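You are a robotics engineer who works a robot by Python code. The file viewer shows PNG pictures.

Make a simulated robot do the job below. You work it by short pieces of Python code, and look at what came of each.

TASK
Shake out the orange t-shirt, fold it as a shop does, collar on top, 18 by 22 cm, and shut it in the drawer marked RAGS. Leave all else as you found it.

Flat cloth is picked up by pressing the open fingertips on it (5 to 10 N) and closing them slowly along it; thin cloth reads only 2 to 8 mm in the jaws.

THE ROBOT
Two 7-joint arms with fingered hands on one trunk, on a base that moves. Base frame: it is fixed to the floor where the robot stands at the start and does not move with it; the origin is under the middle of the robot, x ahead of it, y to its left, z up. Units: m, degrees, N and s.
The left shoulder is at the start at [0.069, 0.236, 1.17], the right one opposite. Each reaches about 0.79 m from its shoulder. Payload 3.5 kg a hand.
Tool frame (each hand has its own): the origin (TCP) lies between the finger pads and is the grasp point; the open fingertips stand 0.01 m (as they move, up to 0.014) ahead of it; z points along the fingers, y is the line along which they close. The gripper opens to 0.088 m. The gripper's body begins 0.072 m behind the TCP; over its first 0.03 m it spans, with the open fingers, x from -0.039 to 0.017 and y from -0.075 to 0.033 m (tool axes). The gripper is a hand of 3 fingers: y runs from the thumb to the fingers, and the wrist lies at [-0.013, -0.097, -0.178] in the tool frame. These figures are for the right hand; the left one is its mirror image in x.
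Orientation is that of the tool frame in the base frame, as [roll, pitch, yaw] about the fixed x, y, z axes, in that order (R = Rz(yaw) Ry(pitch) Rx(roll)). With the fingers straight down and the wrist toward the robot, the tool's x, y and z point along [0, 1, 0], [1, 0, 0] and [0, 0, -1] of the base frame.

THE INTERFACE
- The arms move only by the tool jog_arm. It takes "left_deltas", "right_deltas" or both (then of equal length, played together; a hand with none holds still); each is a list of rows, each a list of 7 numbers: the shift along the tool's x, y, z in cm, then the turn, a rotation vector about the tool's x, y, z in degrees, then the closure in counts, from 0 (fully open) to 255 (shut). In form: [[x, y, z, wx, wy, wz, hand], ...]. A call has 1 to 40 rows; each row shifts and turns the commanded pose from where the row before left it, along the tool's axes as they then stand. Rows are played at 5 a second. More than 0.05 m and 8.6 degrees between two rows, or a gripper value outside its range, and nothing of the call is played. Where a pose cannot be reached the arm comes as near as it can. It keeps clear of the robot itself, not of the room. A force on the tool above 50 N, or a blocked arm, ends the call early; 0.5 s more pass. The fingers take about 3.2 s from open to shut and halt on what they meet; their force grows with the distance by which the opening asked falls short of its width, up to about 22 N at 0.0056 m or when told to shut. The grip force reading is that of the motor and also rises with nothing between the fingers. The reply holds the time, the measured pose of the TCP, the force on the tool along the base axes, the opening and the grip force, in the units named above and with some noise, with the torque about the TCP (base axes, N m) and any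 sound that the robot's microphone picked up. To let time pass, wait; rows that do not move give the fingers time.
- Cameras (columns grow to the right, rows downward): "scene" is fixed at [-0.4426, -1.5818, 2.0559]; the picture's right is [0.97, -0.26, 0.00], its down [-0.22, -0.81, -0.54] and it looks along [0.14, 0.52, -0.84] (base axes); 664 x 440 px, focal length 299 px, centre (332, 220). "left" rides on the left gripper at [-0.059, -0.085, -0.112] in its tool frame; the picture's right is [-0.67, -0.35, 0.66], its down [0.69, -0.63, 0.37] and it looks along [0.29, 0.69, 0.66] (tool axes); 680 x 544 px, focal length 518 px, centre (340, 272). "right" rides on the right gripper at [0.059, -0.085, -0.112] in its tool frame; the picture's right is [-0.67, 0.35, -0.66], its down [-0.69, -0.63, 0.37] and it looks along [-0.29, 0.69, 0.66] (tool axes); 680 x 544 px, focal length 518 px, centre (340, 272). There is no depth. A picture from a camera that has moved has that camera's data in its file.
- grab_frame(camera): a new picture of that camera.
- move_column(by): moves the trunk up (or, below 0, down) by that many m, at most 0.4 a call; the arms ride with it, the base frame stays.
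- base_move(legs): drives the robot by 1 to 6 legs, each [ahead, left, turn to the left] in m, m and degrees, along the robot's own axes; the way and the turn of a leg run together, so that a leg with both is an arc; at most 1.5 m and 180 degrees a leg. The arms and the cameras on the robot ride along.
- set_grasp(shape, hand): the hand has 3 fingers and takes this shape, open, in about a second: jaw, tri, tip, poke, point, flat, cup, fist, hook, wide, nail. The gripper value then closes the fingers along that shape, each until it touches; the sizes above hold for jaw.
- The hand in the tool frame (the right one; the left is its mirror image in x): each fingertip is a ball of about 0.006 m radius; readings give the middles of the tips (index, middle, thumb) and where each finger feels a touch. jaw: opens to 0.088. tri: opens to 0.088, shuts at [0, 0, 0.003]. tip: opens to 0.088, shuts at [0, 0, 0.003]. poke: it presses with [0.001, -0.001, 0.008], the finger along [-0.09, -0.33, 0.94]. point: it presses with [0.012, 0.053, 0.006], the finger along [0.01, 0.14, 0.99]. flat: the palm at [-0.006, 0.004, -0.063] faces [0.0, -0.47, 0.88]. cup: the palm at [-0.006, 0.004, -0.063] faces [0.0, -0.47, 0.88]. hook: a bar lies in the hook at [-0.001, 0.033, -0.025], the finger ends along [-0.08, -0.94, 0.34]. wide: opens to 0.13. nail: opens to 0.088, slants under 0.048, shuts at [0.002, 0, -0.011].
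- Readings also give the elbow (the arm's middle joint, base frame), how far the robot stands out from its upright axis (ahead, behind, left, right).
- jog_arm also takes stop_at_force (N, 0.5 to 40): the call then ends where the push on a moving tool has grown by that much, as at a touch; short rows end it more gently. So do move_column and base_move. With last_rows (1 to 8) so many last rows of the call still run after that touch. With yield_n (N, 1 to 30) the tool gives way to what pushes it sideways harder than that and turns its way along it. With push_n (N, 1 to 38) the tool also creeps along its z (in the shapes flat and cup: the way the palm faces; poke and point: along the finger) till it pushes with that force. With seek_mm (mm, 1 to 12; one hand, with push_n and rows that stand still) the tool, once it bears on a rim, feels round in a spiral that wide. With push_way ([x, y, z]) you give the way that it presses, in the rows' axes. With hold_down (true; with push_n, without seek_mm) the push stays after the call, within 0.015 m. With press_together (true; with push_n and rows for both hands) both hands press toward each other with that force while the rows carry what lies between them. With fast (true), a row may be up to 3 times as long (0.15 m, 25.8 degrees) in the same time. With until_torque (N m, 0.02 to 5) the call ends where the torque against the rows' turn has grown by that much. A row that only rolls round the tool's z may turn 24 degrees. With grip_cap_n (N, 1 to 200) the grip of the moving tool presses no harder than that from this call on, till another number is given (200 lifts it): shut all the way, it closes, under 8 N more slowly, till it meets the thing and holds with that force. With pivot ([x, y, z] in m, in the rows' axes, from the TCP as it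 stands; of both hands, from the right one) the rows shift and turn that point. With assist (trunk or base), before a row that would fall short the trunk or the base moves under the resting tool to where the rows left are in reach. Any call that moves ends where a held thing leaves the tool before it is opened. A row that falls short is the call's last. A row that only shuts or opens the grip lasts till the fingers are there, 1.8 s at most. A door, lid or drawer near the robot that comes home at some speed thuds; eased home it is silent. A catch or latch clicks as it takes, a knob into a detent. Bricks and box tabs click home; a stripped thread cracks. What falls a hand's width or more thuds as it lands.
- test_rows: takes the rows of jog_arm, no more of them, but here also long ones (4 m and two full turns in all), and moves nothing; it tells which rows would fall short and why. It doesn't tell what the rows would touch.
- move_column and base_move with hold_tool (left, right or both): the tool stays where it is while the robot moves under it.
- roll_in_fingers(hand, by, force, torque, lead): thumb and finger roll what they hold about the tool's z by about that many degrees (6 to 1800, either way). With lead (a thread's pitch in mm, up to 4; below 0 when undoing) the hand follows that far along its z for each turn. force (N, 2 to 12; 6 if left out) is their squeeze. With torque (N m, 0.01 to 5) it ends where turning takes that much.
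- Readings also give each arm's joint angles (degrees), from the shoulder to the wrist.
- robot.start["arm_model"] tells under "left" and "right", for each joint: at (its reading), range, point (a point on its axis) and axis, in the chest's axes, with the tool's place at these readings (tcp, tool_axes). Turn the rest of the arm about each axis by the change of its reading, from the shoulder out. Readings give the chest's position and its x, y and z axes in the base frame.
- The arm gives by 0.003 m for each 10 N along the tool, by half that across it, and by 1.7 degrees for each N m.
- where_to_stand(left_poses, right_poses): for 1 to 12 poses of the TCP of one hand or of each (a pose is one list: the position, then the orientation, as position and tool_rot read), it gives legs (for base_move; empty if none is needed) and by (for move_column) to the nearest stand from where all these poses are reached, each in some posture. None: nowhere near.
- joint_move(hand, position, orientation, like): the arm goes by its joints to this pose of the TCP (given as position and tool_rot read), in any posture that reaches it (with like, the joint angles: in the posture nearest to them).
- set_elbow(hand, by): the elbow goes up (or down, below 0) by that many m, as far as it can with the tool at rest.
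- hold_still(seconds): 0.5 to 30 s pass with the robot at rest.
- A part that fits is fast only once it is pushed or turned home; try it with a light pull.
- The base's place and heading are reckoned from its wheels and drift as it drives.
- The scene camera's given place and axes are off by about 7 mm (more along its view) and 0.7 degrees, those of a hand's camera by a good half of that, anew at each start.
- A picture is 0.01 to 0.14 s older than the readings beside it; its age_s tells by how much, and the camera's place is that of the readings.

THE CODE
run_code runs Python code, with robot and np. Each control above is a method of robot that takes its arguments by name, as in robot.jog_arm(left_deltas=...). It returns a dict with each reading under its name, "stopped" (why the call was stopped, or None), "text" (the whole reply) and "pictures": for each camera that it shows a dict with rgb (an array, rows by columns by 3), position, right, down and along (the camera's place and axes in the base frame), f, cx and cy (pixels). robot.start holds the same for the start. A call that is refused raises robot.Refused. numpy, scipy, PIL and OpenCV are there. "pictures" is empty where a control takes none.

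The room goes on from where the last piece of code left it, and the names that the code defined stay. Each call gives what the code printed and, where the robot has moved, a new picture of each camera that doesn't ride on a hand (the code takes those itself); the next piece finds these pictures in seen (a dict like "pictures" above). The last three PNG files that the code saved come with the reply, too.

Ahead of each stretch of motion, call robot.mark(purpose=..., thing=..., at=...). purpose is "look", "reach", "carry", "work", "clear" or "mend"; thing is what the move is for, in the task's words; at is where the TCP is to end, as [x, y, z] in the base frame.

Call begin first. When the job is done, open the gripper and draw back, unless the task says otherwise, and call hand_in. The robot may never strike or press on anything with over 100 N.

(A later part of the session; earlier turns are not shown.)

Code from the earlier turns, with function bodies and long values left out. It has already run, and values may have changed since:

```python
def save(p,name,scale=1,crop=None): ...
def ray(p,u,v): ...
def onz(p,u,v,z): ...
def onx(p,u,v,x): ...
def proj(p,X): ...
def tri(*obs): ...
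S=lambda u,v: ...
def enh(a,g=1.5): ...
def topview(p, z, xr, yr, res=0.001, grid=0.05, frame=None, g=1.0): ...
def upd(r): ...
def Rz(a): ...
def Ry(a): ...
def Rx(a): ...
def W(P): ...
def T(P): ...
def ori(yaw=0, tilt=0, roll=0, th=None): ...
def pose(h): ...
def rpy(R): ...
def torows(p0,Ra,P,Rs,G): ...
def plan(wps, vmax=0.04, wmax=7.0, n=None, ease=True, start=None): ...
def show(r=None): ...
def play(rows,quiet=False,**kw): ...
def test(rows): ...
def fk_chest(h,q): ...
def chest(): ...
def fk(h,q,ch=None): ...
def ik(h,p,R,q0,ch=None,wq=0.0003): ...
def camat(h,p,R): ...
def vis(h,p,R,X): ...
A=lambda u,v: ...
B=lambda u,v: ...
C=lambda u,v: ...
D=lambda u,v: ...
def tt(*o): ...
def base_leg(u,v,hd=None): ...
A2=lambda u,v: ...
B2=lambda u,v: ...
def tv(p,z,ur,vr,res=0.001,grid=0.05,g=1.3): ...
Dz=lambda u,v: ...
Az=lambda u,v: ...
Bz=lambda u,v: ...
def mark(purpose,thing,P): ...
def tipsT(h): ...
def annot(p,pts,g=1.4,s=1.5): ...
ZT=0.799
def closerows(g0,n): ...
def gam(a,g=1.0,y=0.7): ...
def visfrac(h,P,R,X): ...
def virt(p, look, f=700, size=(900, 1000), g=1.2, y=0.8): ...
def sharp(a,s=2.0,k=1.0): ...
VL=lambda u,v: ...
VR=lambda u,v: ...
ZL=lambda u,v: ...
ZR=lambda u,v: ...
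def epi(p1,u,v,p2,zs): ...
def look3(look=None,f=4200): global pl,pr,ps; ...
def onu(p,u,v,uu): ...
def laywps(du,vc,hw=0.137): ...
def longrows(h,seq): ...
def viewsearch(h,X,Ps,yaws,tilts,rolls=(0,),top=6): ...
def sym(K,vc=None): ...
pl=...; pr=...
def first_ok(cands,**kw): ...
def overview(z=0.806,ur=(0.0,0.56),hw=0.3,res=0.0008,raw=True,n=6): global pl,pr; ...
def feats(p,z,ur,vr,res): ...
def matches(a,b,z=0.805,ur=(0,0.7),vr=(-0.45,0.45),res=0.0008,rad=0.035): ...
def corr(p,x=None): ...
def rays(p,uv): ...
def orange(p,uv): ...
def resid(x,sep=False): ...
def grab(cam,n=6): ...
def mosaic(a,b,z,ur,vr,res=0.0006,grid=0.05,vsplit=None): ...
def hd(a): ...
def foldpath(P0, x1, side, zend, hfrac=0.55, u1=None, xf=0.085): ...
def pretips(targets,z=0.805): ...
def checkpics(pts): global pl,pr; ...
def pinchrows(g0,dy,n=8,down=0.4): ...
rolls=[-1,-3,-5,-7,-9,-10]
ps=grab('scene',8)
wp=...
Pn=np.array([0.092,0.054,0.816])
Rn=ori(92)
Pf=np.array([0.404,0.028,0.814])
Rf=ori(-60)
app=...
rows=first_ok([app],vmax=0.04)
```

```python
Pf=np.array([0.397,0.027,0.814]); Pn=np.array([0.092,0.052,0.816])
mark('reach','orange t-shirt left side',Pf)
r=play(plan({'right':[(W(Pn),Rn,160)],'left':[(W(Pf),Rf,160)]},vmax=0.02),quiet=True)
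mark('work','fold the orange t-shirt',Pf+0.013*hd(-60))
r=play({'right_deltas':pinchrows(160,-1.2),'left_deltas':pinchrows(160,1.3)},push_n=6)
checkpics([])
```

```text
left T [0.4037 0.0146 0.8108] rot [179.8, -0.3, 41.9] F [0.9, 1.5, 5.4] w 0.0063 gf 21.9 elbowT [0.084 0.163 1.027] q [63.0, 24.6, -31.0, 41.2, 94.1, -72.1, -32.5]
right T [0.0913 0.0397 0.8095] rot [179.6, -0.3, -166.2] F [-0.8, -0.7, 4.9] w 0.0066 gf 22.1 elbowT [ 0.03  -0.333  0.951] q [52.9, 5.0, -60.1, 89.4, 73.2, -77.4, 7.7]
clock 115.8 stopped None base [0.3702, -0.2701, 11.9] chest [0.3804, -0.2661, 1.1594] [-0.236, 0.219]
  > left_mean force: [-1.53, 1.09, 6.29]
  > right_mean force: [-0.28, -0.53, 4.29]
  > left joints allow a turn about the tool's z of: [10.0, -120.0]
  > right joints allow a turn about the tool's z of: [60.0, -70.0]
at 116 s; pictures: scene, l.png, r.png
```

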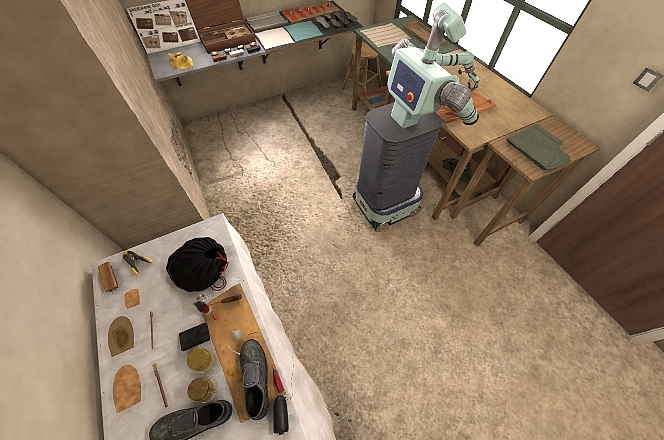

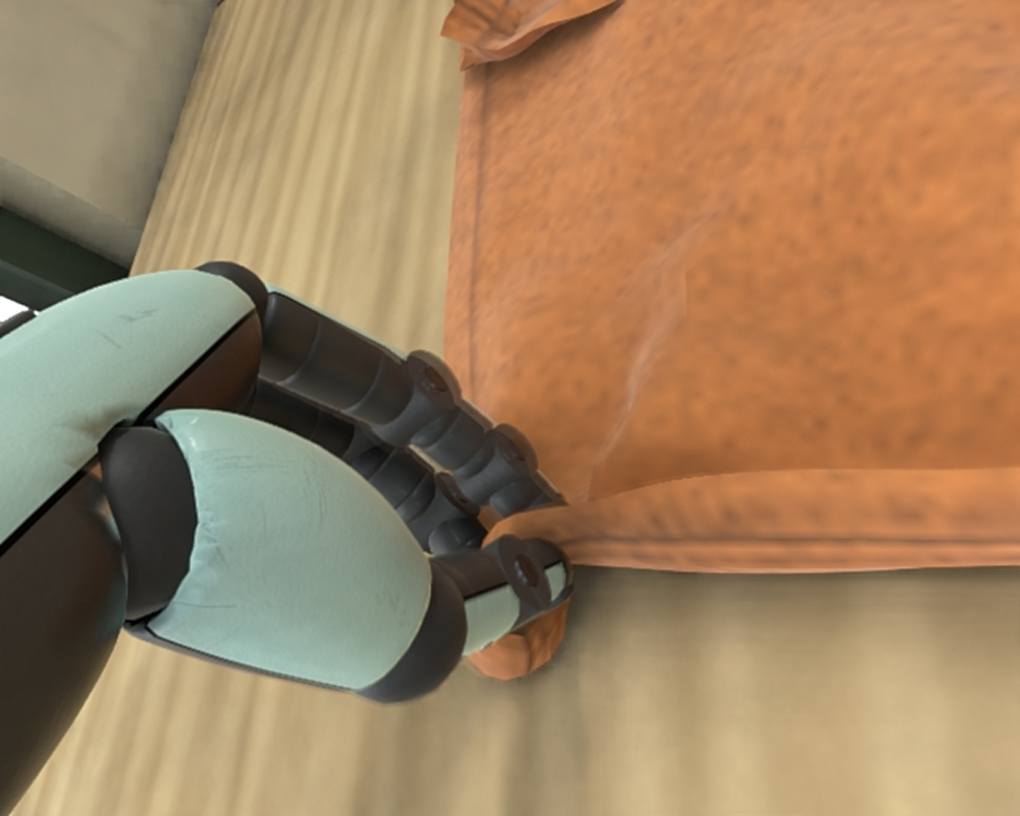

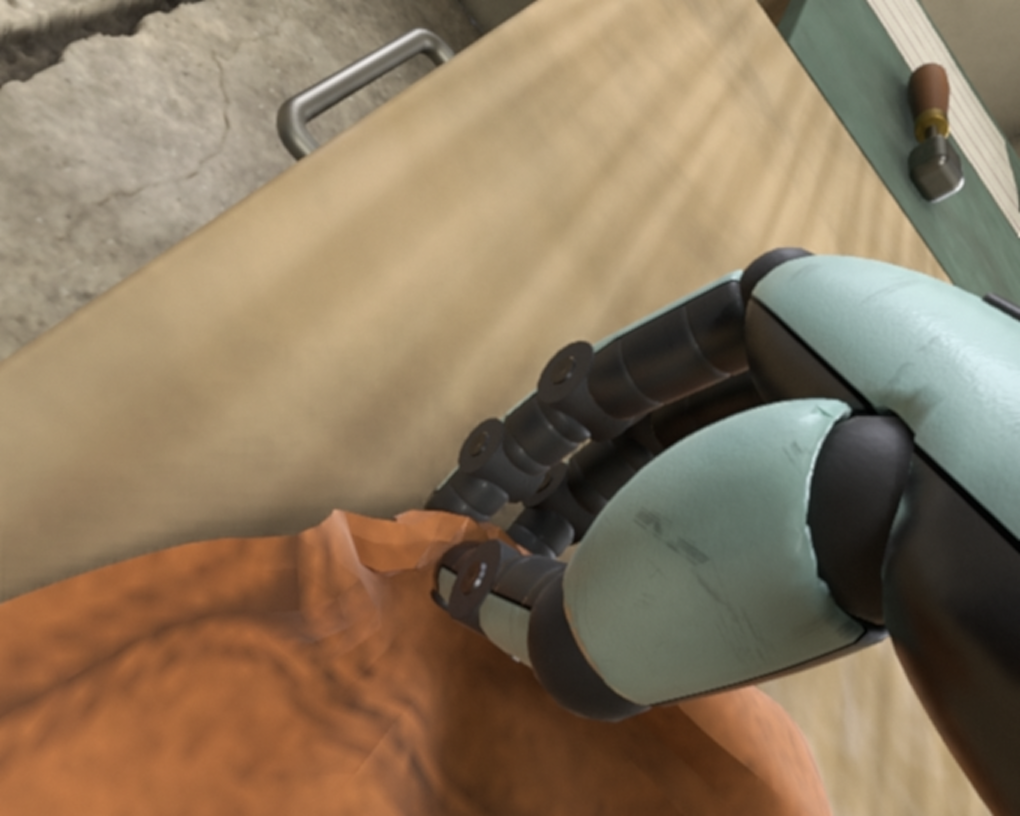

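```python
Pn=T(pose('right')[0]); Pf=T(pose('left')[0])
pn=foldpath(Pn,0.044,1,0.822,0.48); pf=foldpath(Pf,0.024,1,0.818,0.44)
wp={'right':[(W(p),Rn,255) for p in pn],'left':[(W(p),ori(-60,0,-ro*0.8),255) for p,ro in zip(pf,rolls)]}
rows=first_ok([wp],vmax=0.018)
if rows:
    mark('work','fold the orange t-shirt',pf[-1])
    r=play(rows); 
    checkpics([[u,-0.021-0.01*min(1,u/0.25),0.808] for u in np.arange(0.03,0.45,0.05)])
```

```text
0 12 every row is in reach

left T [ 0.4035 -0.0931  0.8153] rot [-179.9, -7.7, 42.0] F [0.1, 0.7, 2.8] w 0.0049 gf 21.6 elbowT [0.088 0.115 1.022] q [65.3, 16.3, -38.7, 47.0, 77.6, -62.5, -19.2]
right T [ 0.0931 -0.0738  0.8209] rot [-179.6, -0.2, -165.7] F [-2.2, -3.6, 2.4] w 0.0063 gf 21.5 elbowT [ 0.02  -0.438  0.949] q [46.7, 23.8, -56.1, 109.1, 80.8, -82.1, 7.0]
clock 119.5 stopped None base [0.3702, -0.2701, 11.9] chest [0.3817, -0.2664, 1.1595] [-0.236, 0.219]
  > left joints allow a turn about the tool's z of: [20.0, -100.0]
  > right joints allow a turn about the tool's z of: [90.0, -130.0]
at 120 s; pictures: scene, l.png, r.png
```

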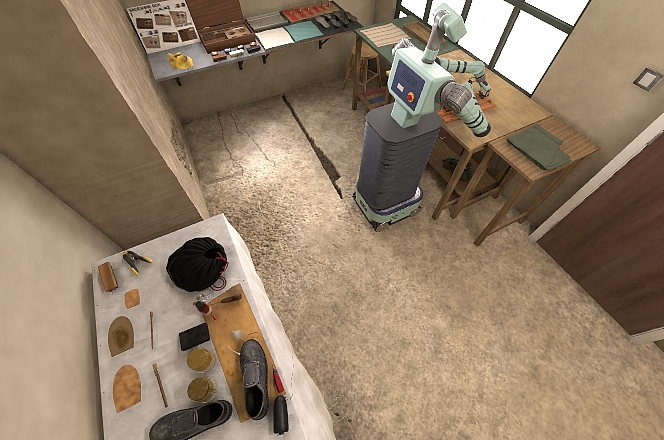

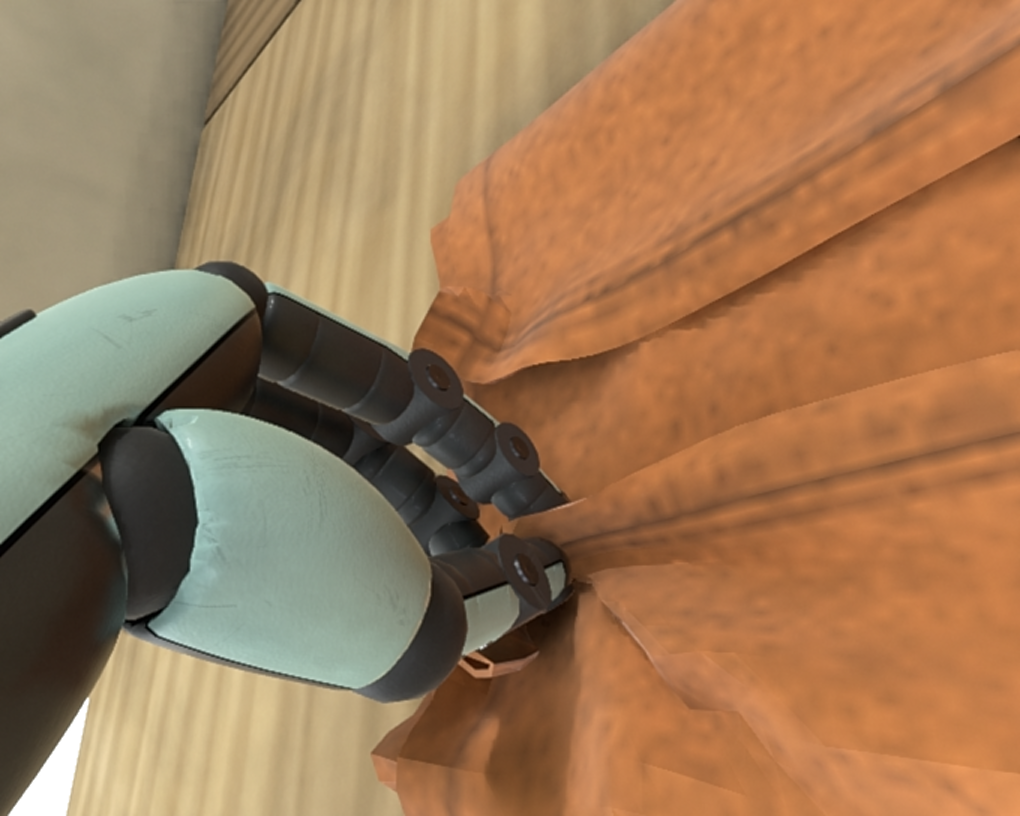

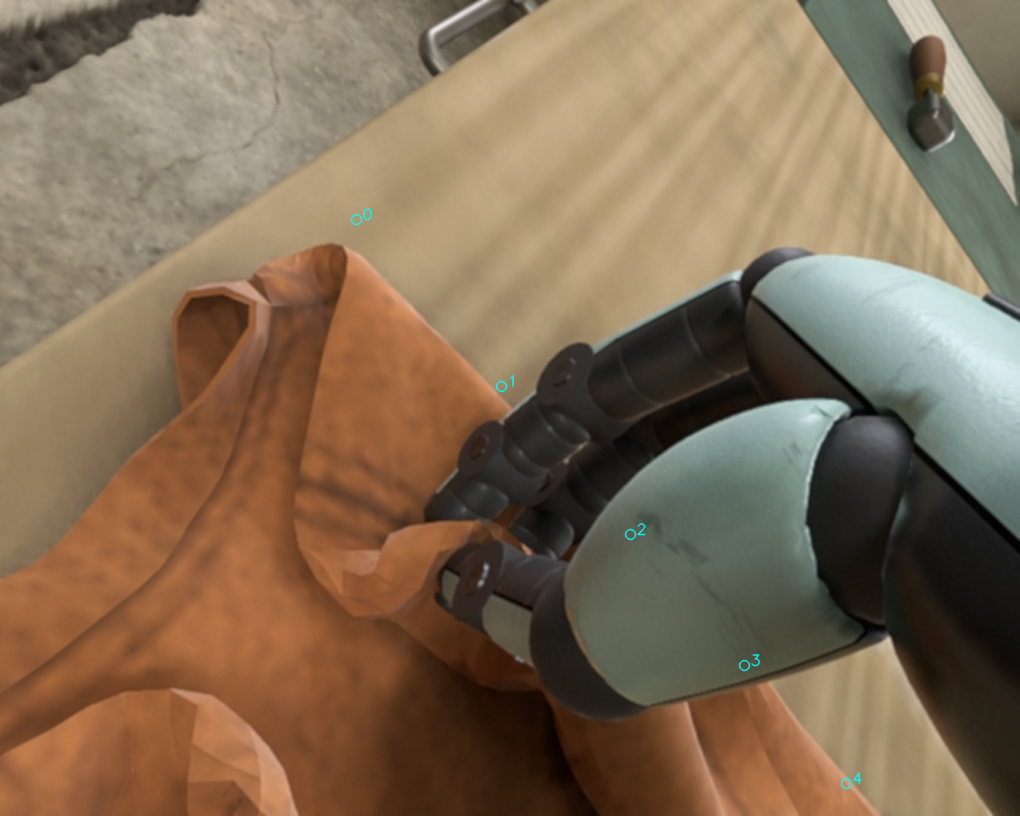

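```python
Pn=T(pose('right')[0]); Pf=T(pose('left')[0])
mark('clear','orange t-shirt',[0.16,-0.19,1.0])
r=play({'left_deltas':[[0,0,0,0,0,0,195]],'right_deltas':[[0,0,0,0,0,0,195]]},quiet=True)
wp={'right':[(W(Pn+[0,-0.004,0.05]),Rn,185),(W([0.12,-0.14,0.94]),ori(62,-10),170),(W([0.16,-0.20,1.0]),ori(36,-20),160)],
    'left':[(W(Pf+[-0.006,-0.004,0.045]),ori(-60,0,7),185),(W([0.39,-0.06,0.90]),ori(-45,-3,3),170),(W([0.385,-0.03,0.93]),ori(-30,-6),160)]}
rows=first_ok([wp],vmax=0.04)
if rows:
    r=play(rows); overview(0.808,(0,0.52),0.2,0.0006)
```

```text
0 12 every row is in reach

left T [ 0.3843 -0.0299  0.9294] rot [-174.3, 0.0, 72.1] F [0.5, -0.1, -0.8] w 0.0318 gf 0.0 elbowT [0.092 0.186 1.056] q [67.2, 31.0, -37.6, 72.9, 78.6, -89.2, 37.5]
right T [ 0.1591 -0.1993  1.0005] rot [-160.0, 0.2, 138.0] F [0.5, 0.3, 2.5] w 0.0318 gf 0.0 elbowT [ 0.089 -0.504  1.145] q [80.2, 48.1, -56.0, 119.2, 112.8, -110.6, 84.4]
clock 124.6 stopped None base [0.3702, -0.2701, 11.9] chest [0.3824, -0.2662, 1.1594] [-0.236, 0.219]
  > left joints allow a turn about the tool's z of: [50.0, -100.0]
  > right joints allow a turn about the tool's z of: [110.0, -90.0]
at 125 s; pictures: scene, t.png, l.png, r.png
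```

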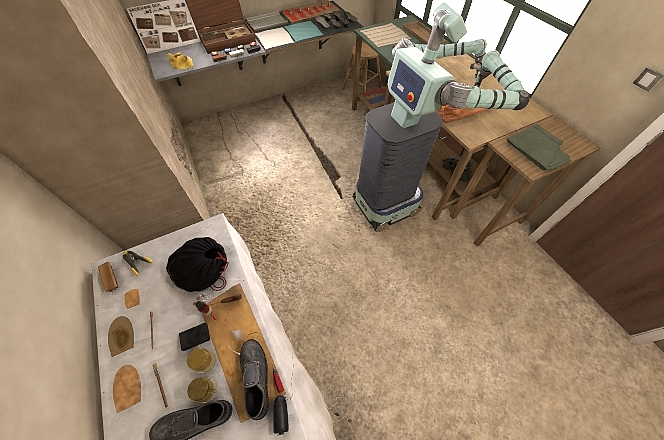

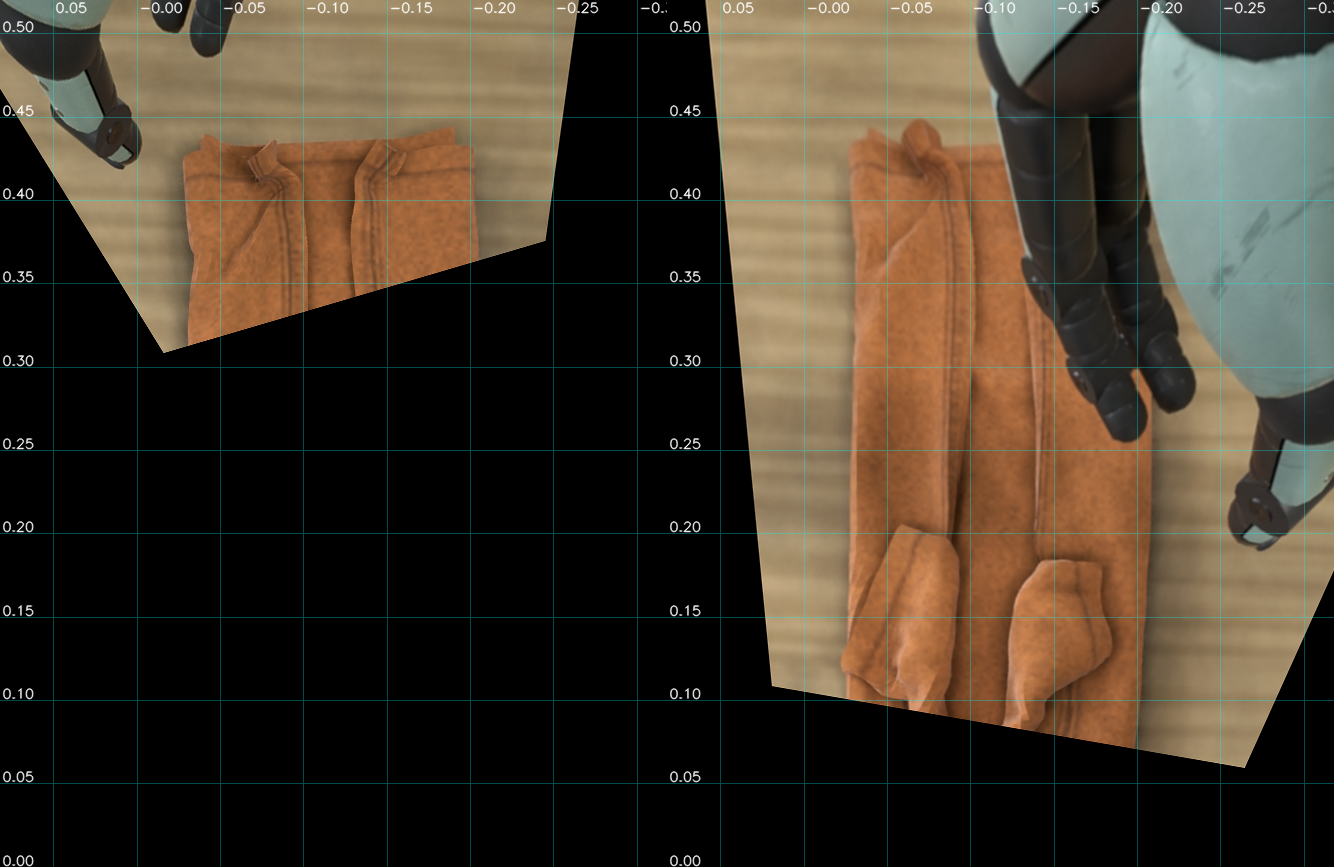

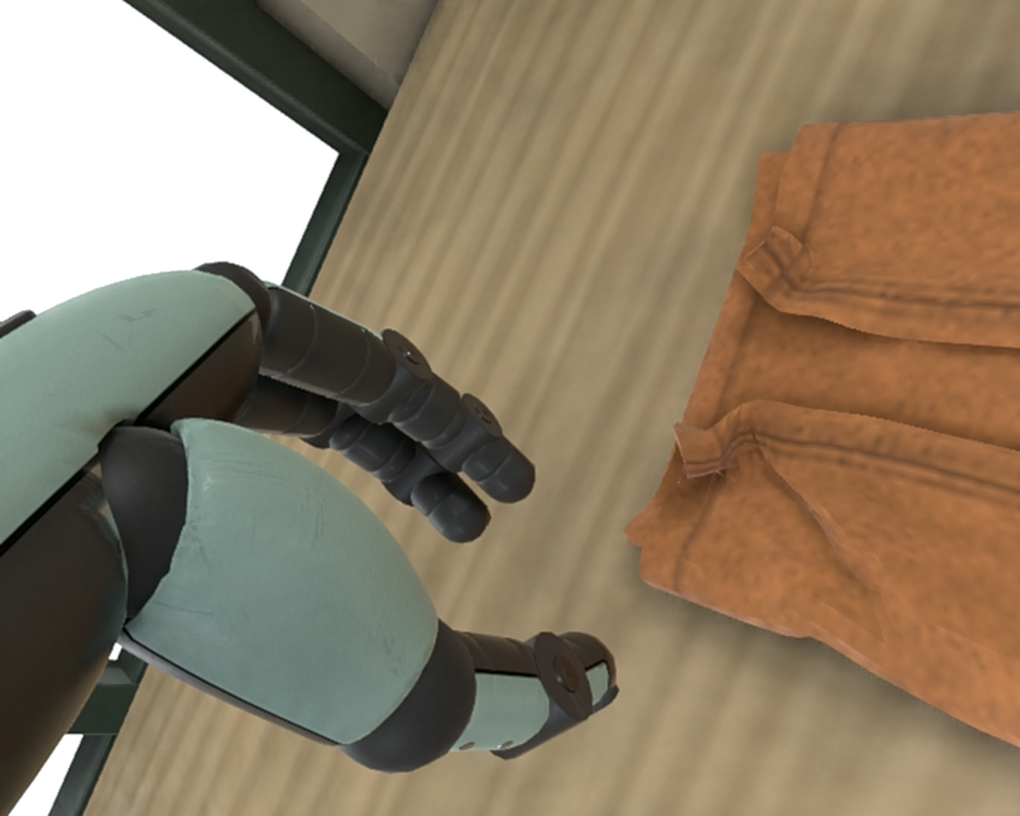

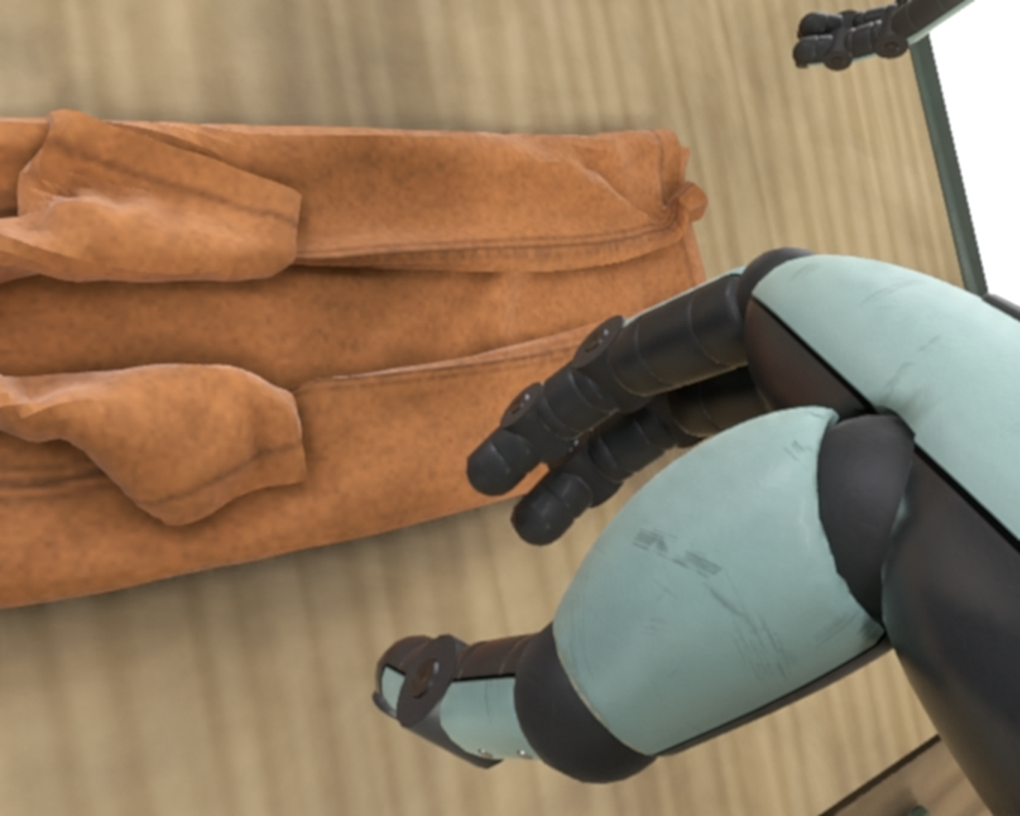

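```python
PLh=np.array([0.428,-0.064,0.815]); PRh=np.array([0.429,-0.169,0.815]); RLh=ori(-24); RRh=ori(24)
app={'left':[(W([0.41,-0.05,0.895]),ori(-27,-2),160),(W(PLh+[0,0,0.035]),RLh,160)],'right':[(W([0.37,-0.18,0.92]),ori(27,-4),160),(W(PRh+[0,0,0.035]),RRh,160)]}
def hempath(PL,PR,u1,z1,H=0.14,y0=24,y1=28,t1=0):
    out={'left':[],'right':[]}
    for a in (25,55,90,125,155,180):
        s=(1-np.cos(np.radians(a)))/2
        for h,P,sg in(('left',PL,-1),('right',PR,1)):
            out[h].append((W([P[0]+(u1-P[0])*s,P[1],P[2]+(z1-P[2])*s+H*np.sin(np.radians(a))]),ori(sg*(y0+(y1-y0)*s),t1*s),255))
    return out
for y1,t1 in((24,0),(32,0),(32,-6),(40,-6)):
    hp=hempath(PLh-0.012*hd(-24),PRh-0.012*hd(24),0.062,0.828,y1=y1,t1=t1)
    Ls=[(T(w[0]),w[1]) for w in app['left']]+[(PLh-[0,0,0.006],RLh)]+[(T(w[0]),w[1]) for w in hp['left']]
    Rs=[(T(w[0]),w[1]) for w in app['right']]+[(PRh-[0,0,0.006],RRh)]+[(T(w[0]),w[1]) for w in hp['right']]
    print(y1,t1,robot.test_rows(left_deltas=longrows('left',Ls),right_deltas=longrows('right',Rs))['text'].split('left fingertips')[0])
rows=first_ok([app],vmax=0.04)
if rows:
    mark('reach','orange t-shirt hem',PRh)
    r=play(rows); pts=pretips({'left':PLh,'right':PRh},0.808); print(np.round(pts,3)); checkpics(pts)
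```

```text
24 0 every row is in reach

32 0 every row is in reach

32 -6 every row is in reach

40 -6 every row is in reach

0 10 every row is in reach

left T [ 0.4284 -0.0636  0.8498] rot [-179.8, 0.0, 78.0] F [-0.6, 1.2, 0.5] w 0.0318 gf 0.0 elbowT [0.093 0.131 1.034] q [67.0, 20.1, -40.6, 53.6, 61.6, -66.7, 30.9]
right T [ 0.4292 -0.1683  0.8508] rot [179.7, -0.1, 125.9] F [-2.2, -1.0, 2.4] w 0.0322 gf 0.1 elbowT [ 0.1   -0.376  1.051] q [71.7, 18.5, -49.3, 49.7, 64.2, -62.0, 34.4]
clock 127.4 stopped None base [0.3702, -0.2701, 11.9] chest [0.3831, -0.2659, 1.159] [-0.236, 0.219]
  > left joints allow a turn about the tool's z of: [30.0, -60.0]
  > right joints allow a turn about the tool's z of: [60.0, -30.0]
[[ 0.446 -0.078  0.808]
 [ 0.452 -0.066  0.808]
 [ 0.407 -0.054  0.808]
 [ 0.447 -0.155  0.808]
 [ 0.454 -0.168  0.808]
 [ 0.408 -0.178  0.808]]
at 127 s; pictures: scene, l.png, r.png
```

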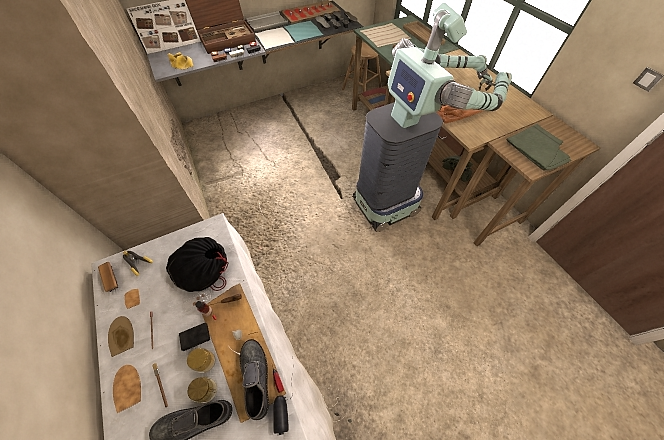

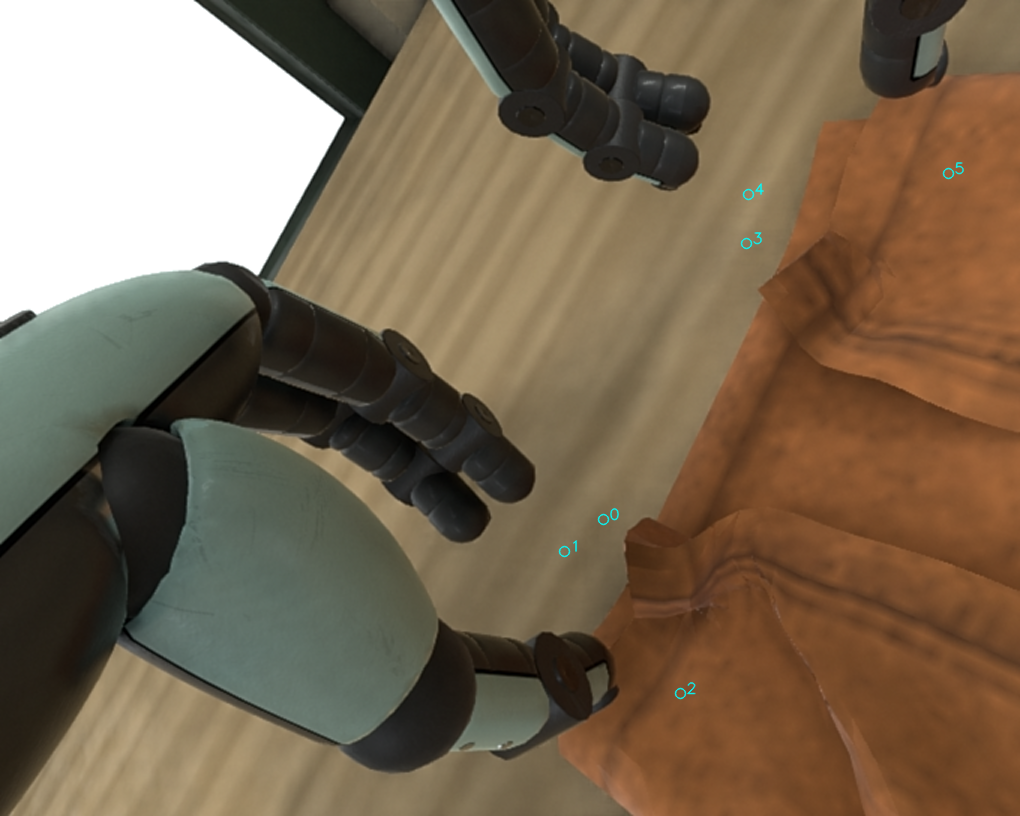

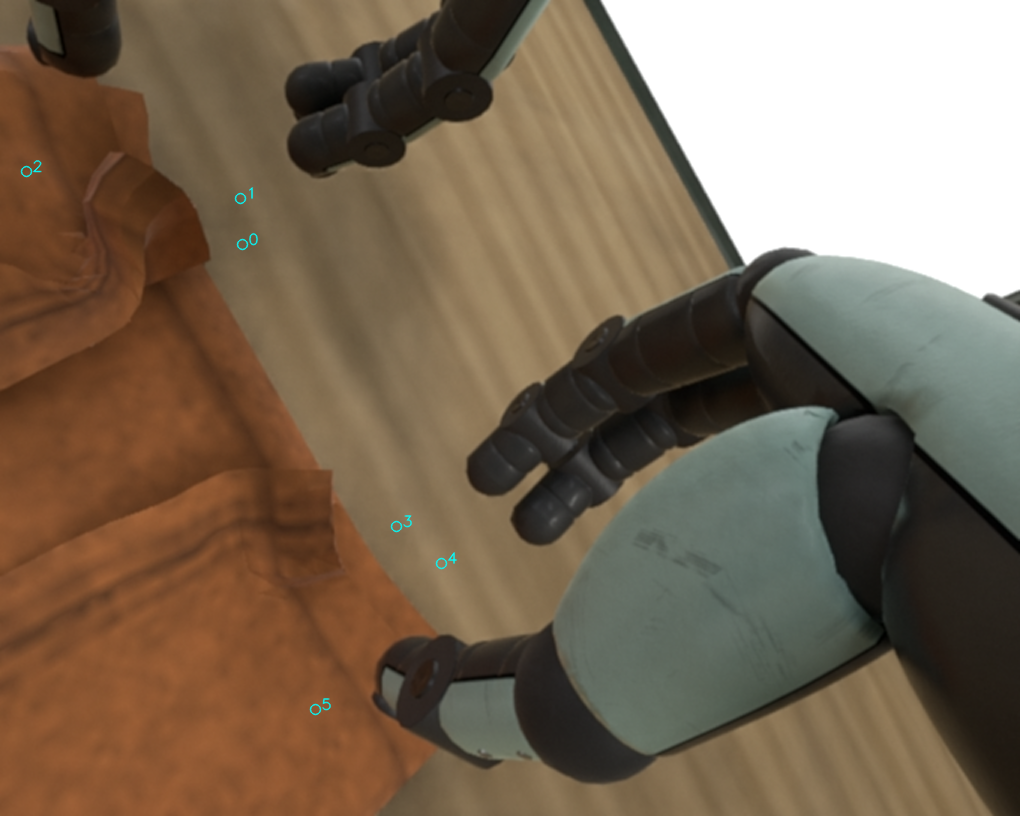

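```python
RLh=ori(-24,-2.5); RRh=ori(24,-2.5)
PLh=np.array([0.428,-0.063,0.815]); PRh=np.array([0.430,-0.170,0.815])
mark('reach','orange t-shirt hem',PRh)
rows=first_ok([{'left':[(W(PLh),RLh,160)],'right':[(W(PRh),RRh,160)]}],vmax=0.02)
r=play(rows,quiet=True)
mark('work','fold the orange t-shirt',PRh-0.012*hd(24))
r=play({'right_deltas':pinchrows(160,-1.2),'left_deltas':pinchrows(160,-1.2)},push_n=6)
checkpics([])
```

```text
0 3 every row is in reach

left T [ 0.4159 -0.0593  0.8102] rot [-177.9, 0.1, 77.9] F [2.1, -2.5, 7.3] w 0.0038 gf 22.2 elbowT [0.085 0.127 1.019] q [64.4, 18.6, -41.4, 50.6, 60.1, -63.5, 28.4]
right T [ 0.4178 -0.1756  0.8106] rot [-177.5, 0.3, 125.9] F [-1.9, 1.8, 6.2] w 0.008 gf 22.2 elbowT [ 0.095 -0.368  1.038] q [69.6, 16.2, -50.0, 44.9, 63.5, -59.6, 31.1]
clock 131.6 stopped None base [0.3702, -0.2701, 11.9] chest [0.3811, -0.2666, 1.1591] [-0.236, 0.219]
  > left_mean force: [2.69, -1.7, 7.43]
  > right_mean force: [-1.98, 1.61, 6.35]
  > left joints allow a turn about the tool's z of: [30.0, -60.0]
  > right joints allow a turn about the tool's z of: [50.0, -20.0]
at 132 s; pictures: scene, l.png, r.png
```

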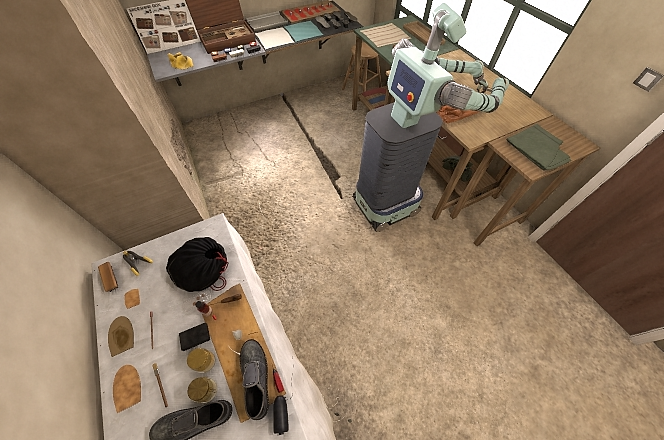

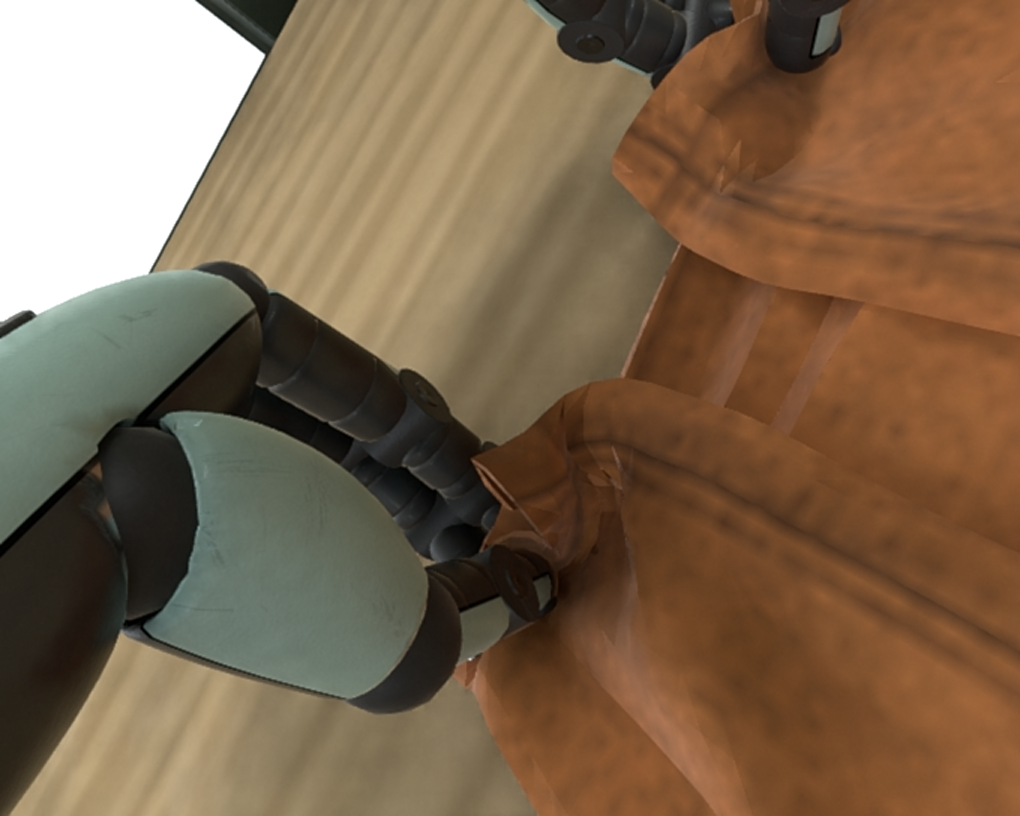

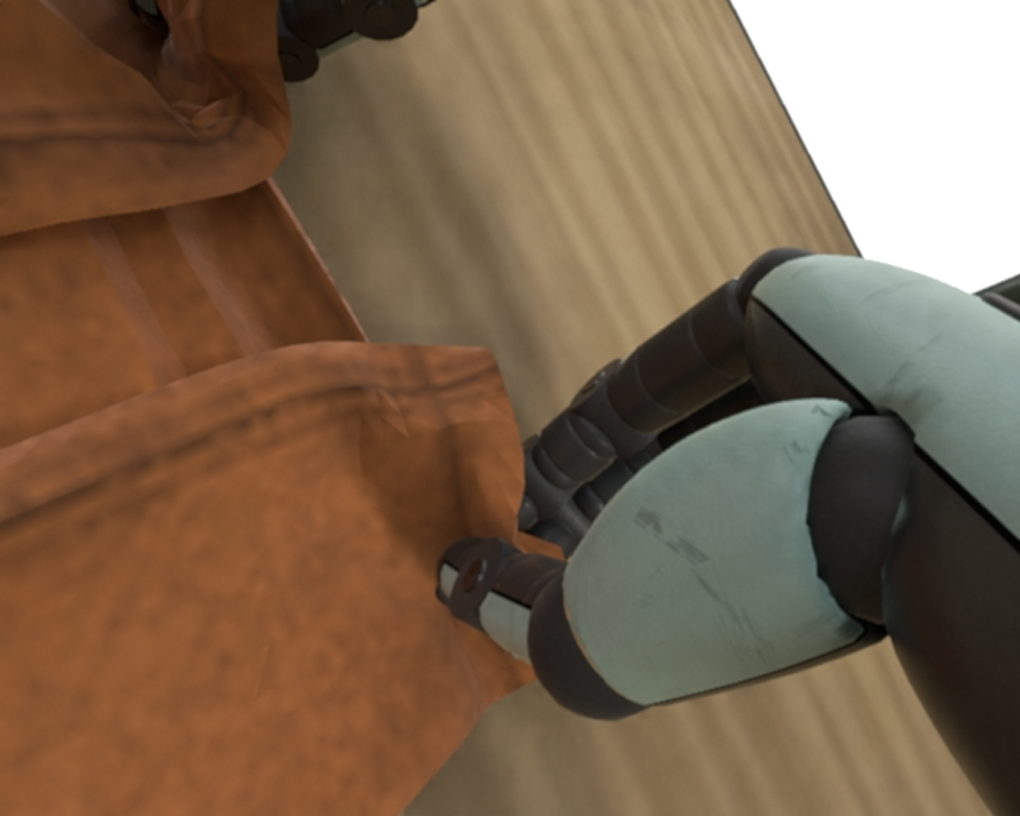

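```python
PLh=T(pose('left')[0]); PRh=T(pose('right')[0])
hp=hempath(PLh,PRh,0.068,0.828,H=0.135,y1=24,t1=0)
rows=first_ok([hp],vmax=0.028)
n=len(rows['left_deltas']); k=5
mark('work','fold the orange t-shirt',[0.068,PRh[1],0.828])
r=play({h:v[:k] for h,v in rows.items()}); rest={h:v[k:] for h,v in rows.items()}
checkpics([])
```

```text
0 21 every row is in reach

left T [ 0.3774 -0.0579  0.8956] rot [-179.5, -0.3, 78.0] F [0.1, 1.2, -0.4] w 0.0028 gf 21.4 elbowT [0.079 0.178 1.022] q [61.5, 27.5, -38.4, 78.3, 64.3, -83.7, 46.6]
right T [ 0.3793 -0.1757  0.8974] rot [-179.9, -0.3, 126.4] F [1.0, -1.7, 2.4] w 0.008 gf 21.9 elbowT [ 0.091 -0.429  1.045] q [67.1, 27.6, -47.0, 75.3, 66.4, -78.3, 49.9]
clock 133.3 stopped None base [0.3702, -0.2701, 11.9] chest [0.3831, -0.266, 1.159] [-0.236, 0.219]
  > left joints allow a turn about the tool's z of: [70.0, -80.0]
  > right joints allow a turn about the tool's z of: [80.0, -60.0]
at 133 s; pictures: scene, l.png, r.png
```

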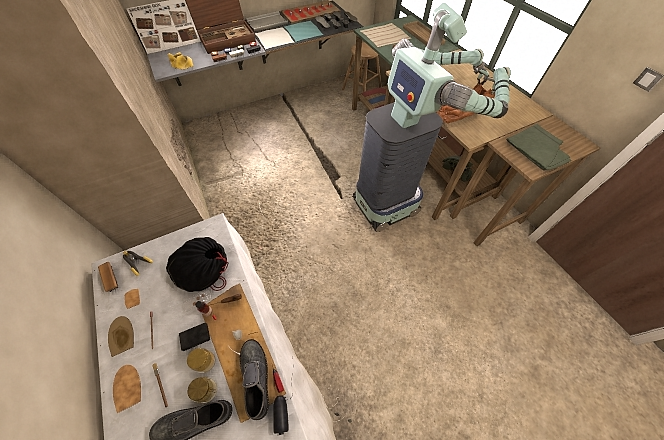

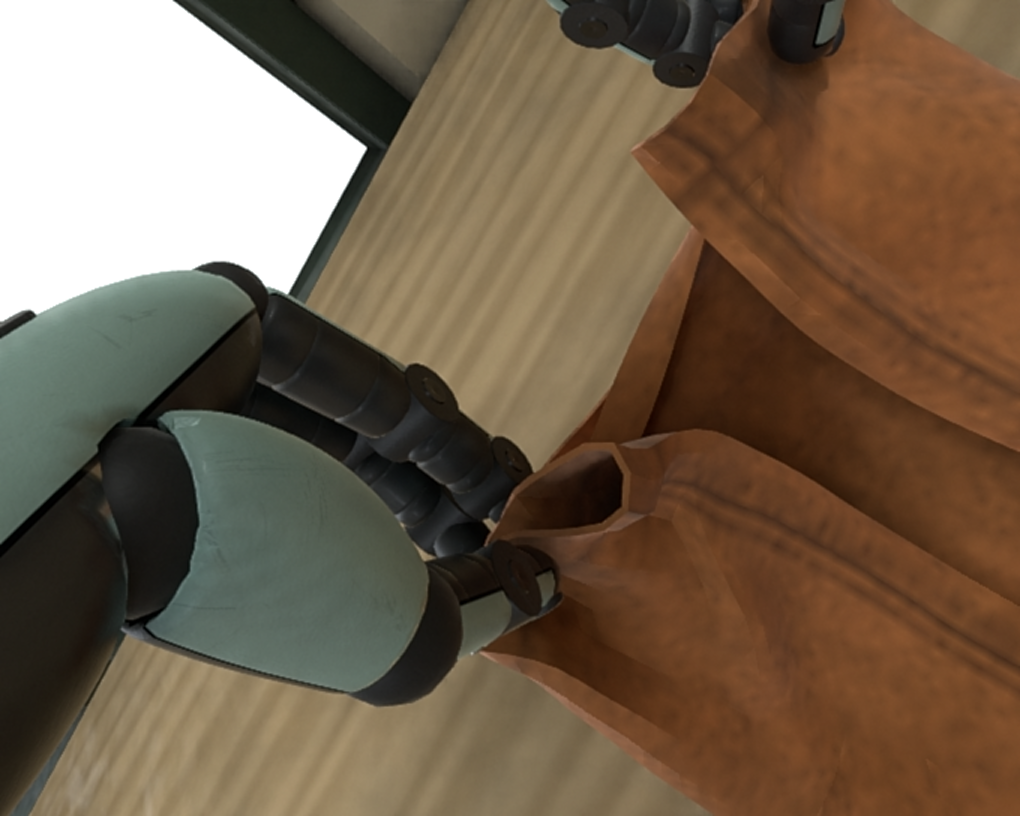

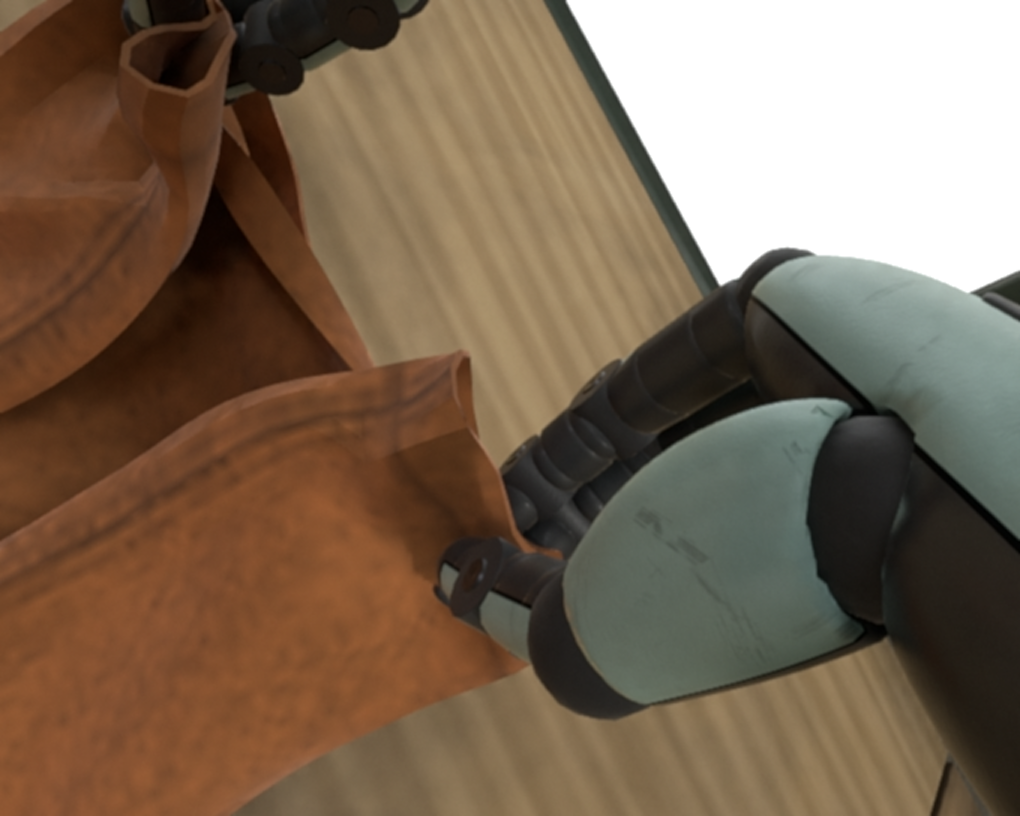

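```python
Ln=lambda u,v:(pl,u/1.5,v/1.5); Rn_=lambda u,v:(pr,u/1.5,v/1.5)
def oncurve(a,curve,p2):
    best=None
    for (x0,y0),(x1,y1) in zip(curve[:-1],curve[1:]):
        for s in np.linspace(0,1,15):
            X,e=tri(a,(p2,(x0+(x1-x0)*s)/1.5,(y0+(y1-y0)*s)/1.5))
            if best is None or e[0]<best[1]: best=(T(X).round(4),e[0],(round(x0+(x1-x0)*s),round(y0+(y1-y0)*s)))
    return best
cur=[(268,95),(295,170),(308,240),(372,362)]
for q in[(692,235),(650,300),(612,385),(575,435)]: print(q,oncurve(Ln(*q),cur,pr))
save(gam(pr['rgb'],1.5,0.75),'r.png',4,(0,0,300,270))
```

```text
(692, 235) (array([ 0.3783, -0.1313,  0.8938]), 0.0012, (372, 362))
(650, 300) (array([ 0.4007, -0.1235,  0.8698]), 0.0, (367, 353))
(612, 385) (array([ 0.4381, -0.1073,  0.8266]), 0.0, (358, 336))
(575, 435) (array([ 0.4076, -0.0868,  0.8636]), 0.0, (305, 225))
at 133 s; pictures: r.png
```

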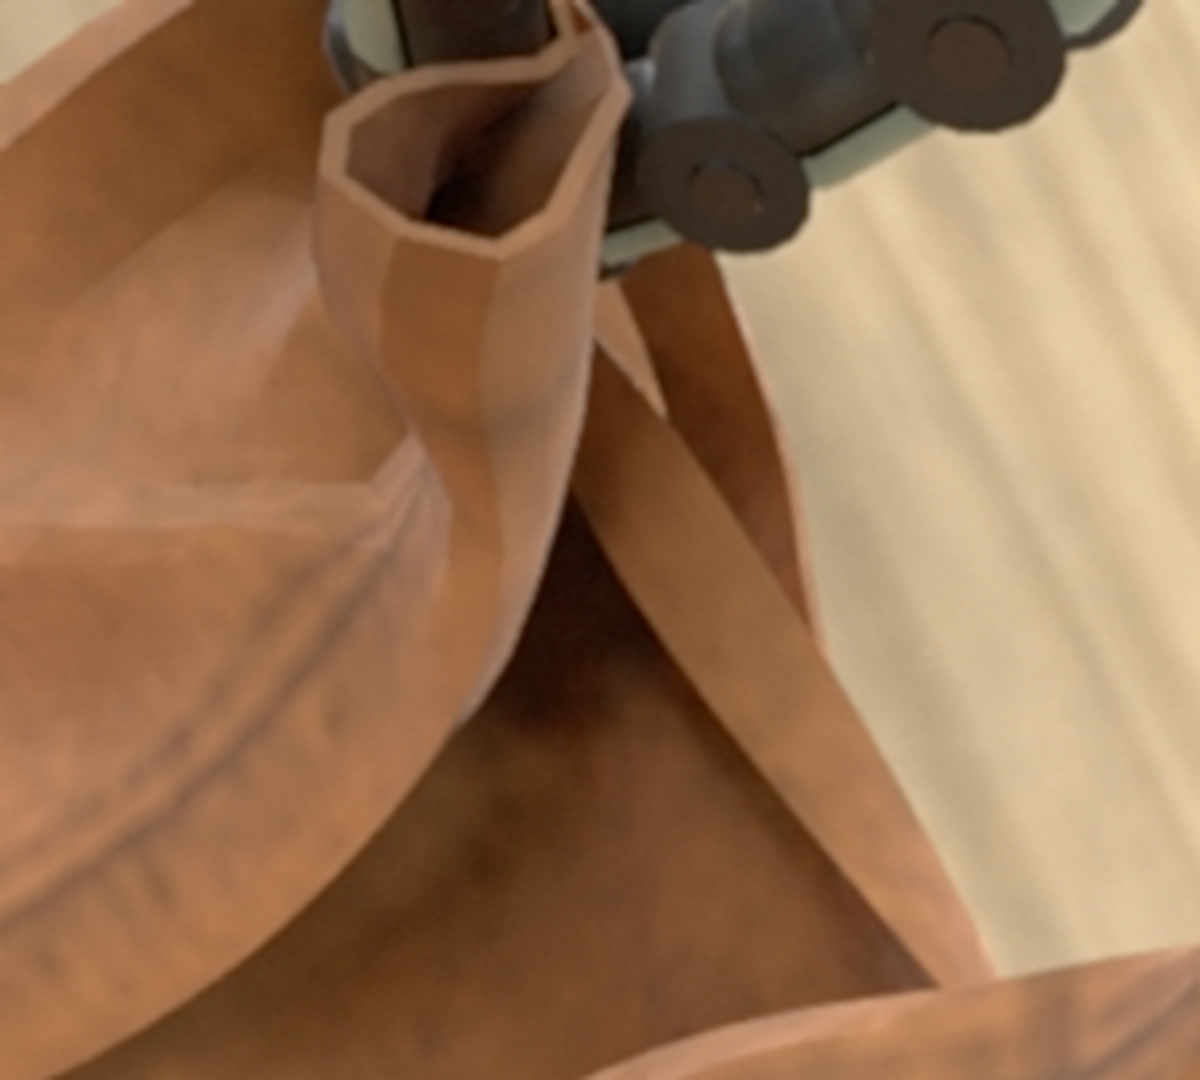

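```python
mark('work','fold the orange t-shirt',[0.068,PRh[1],0.828])
r=play(rest)
checkpics([[0.243,v,0.81] for v in(-0.03,-0.075,-0.12,-0.165,-0.21)]+[[0.023,v,0.803] for v in(-0.03,-0.075,-0.165,-0.21)])
save(tv(grab('scene',6),0.812,(-0.02,0.4),(-0.33,0.1),0.0007,g=1.0),'s.png')
```

```text
left T [ 0.0678 -0.0579  0.8264] rot [-179.6, -0.3, 78.0] F [-0.6, 0.3, 2.3] w 0.0028 gf 22.3 elbowT [-0.047  0.271  0.944] q [32.8, 40.9, -61.7, 139.9, 44.9, -108.3, 93.8]
right T [ 0.0687 -0.177   0.8272] rot [-179.9, -0.3, 126.4] F [-0.7, -1.0, 0.6] w 0.008 gf 21.9 elbowT [-0.002 -0.514  0.967] q [43.8, 39.3, -71.2, 137.3, 46.8, -108.4, 103.9]
clock 137.6 stopped None base [0.3702, -0.2701, 11.9] chest [0.3804, -0.2665, 1.1593] [-0.236, 0.219]
  > left joints allow a turn about the tool's z of: [240.0, -70.0]
  > right joints allow a turn about the tool's z of: [60.0, -250.0]
at 138 s; pictures: scene, l.png, r.png, s.png
```

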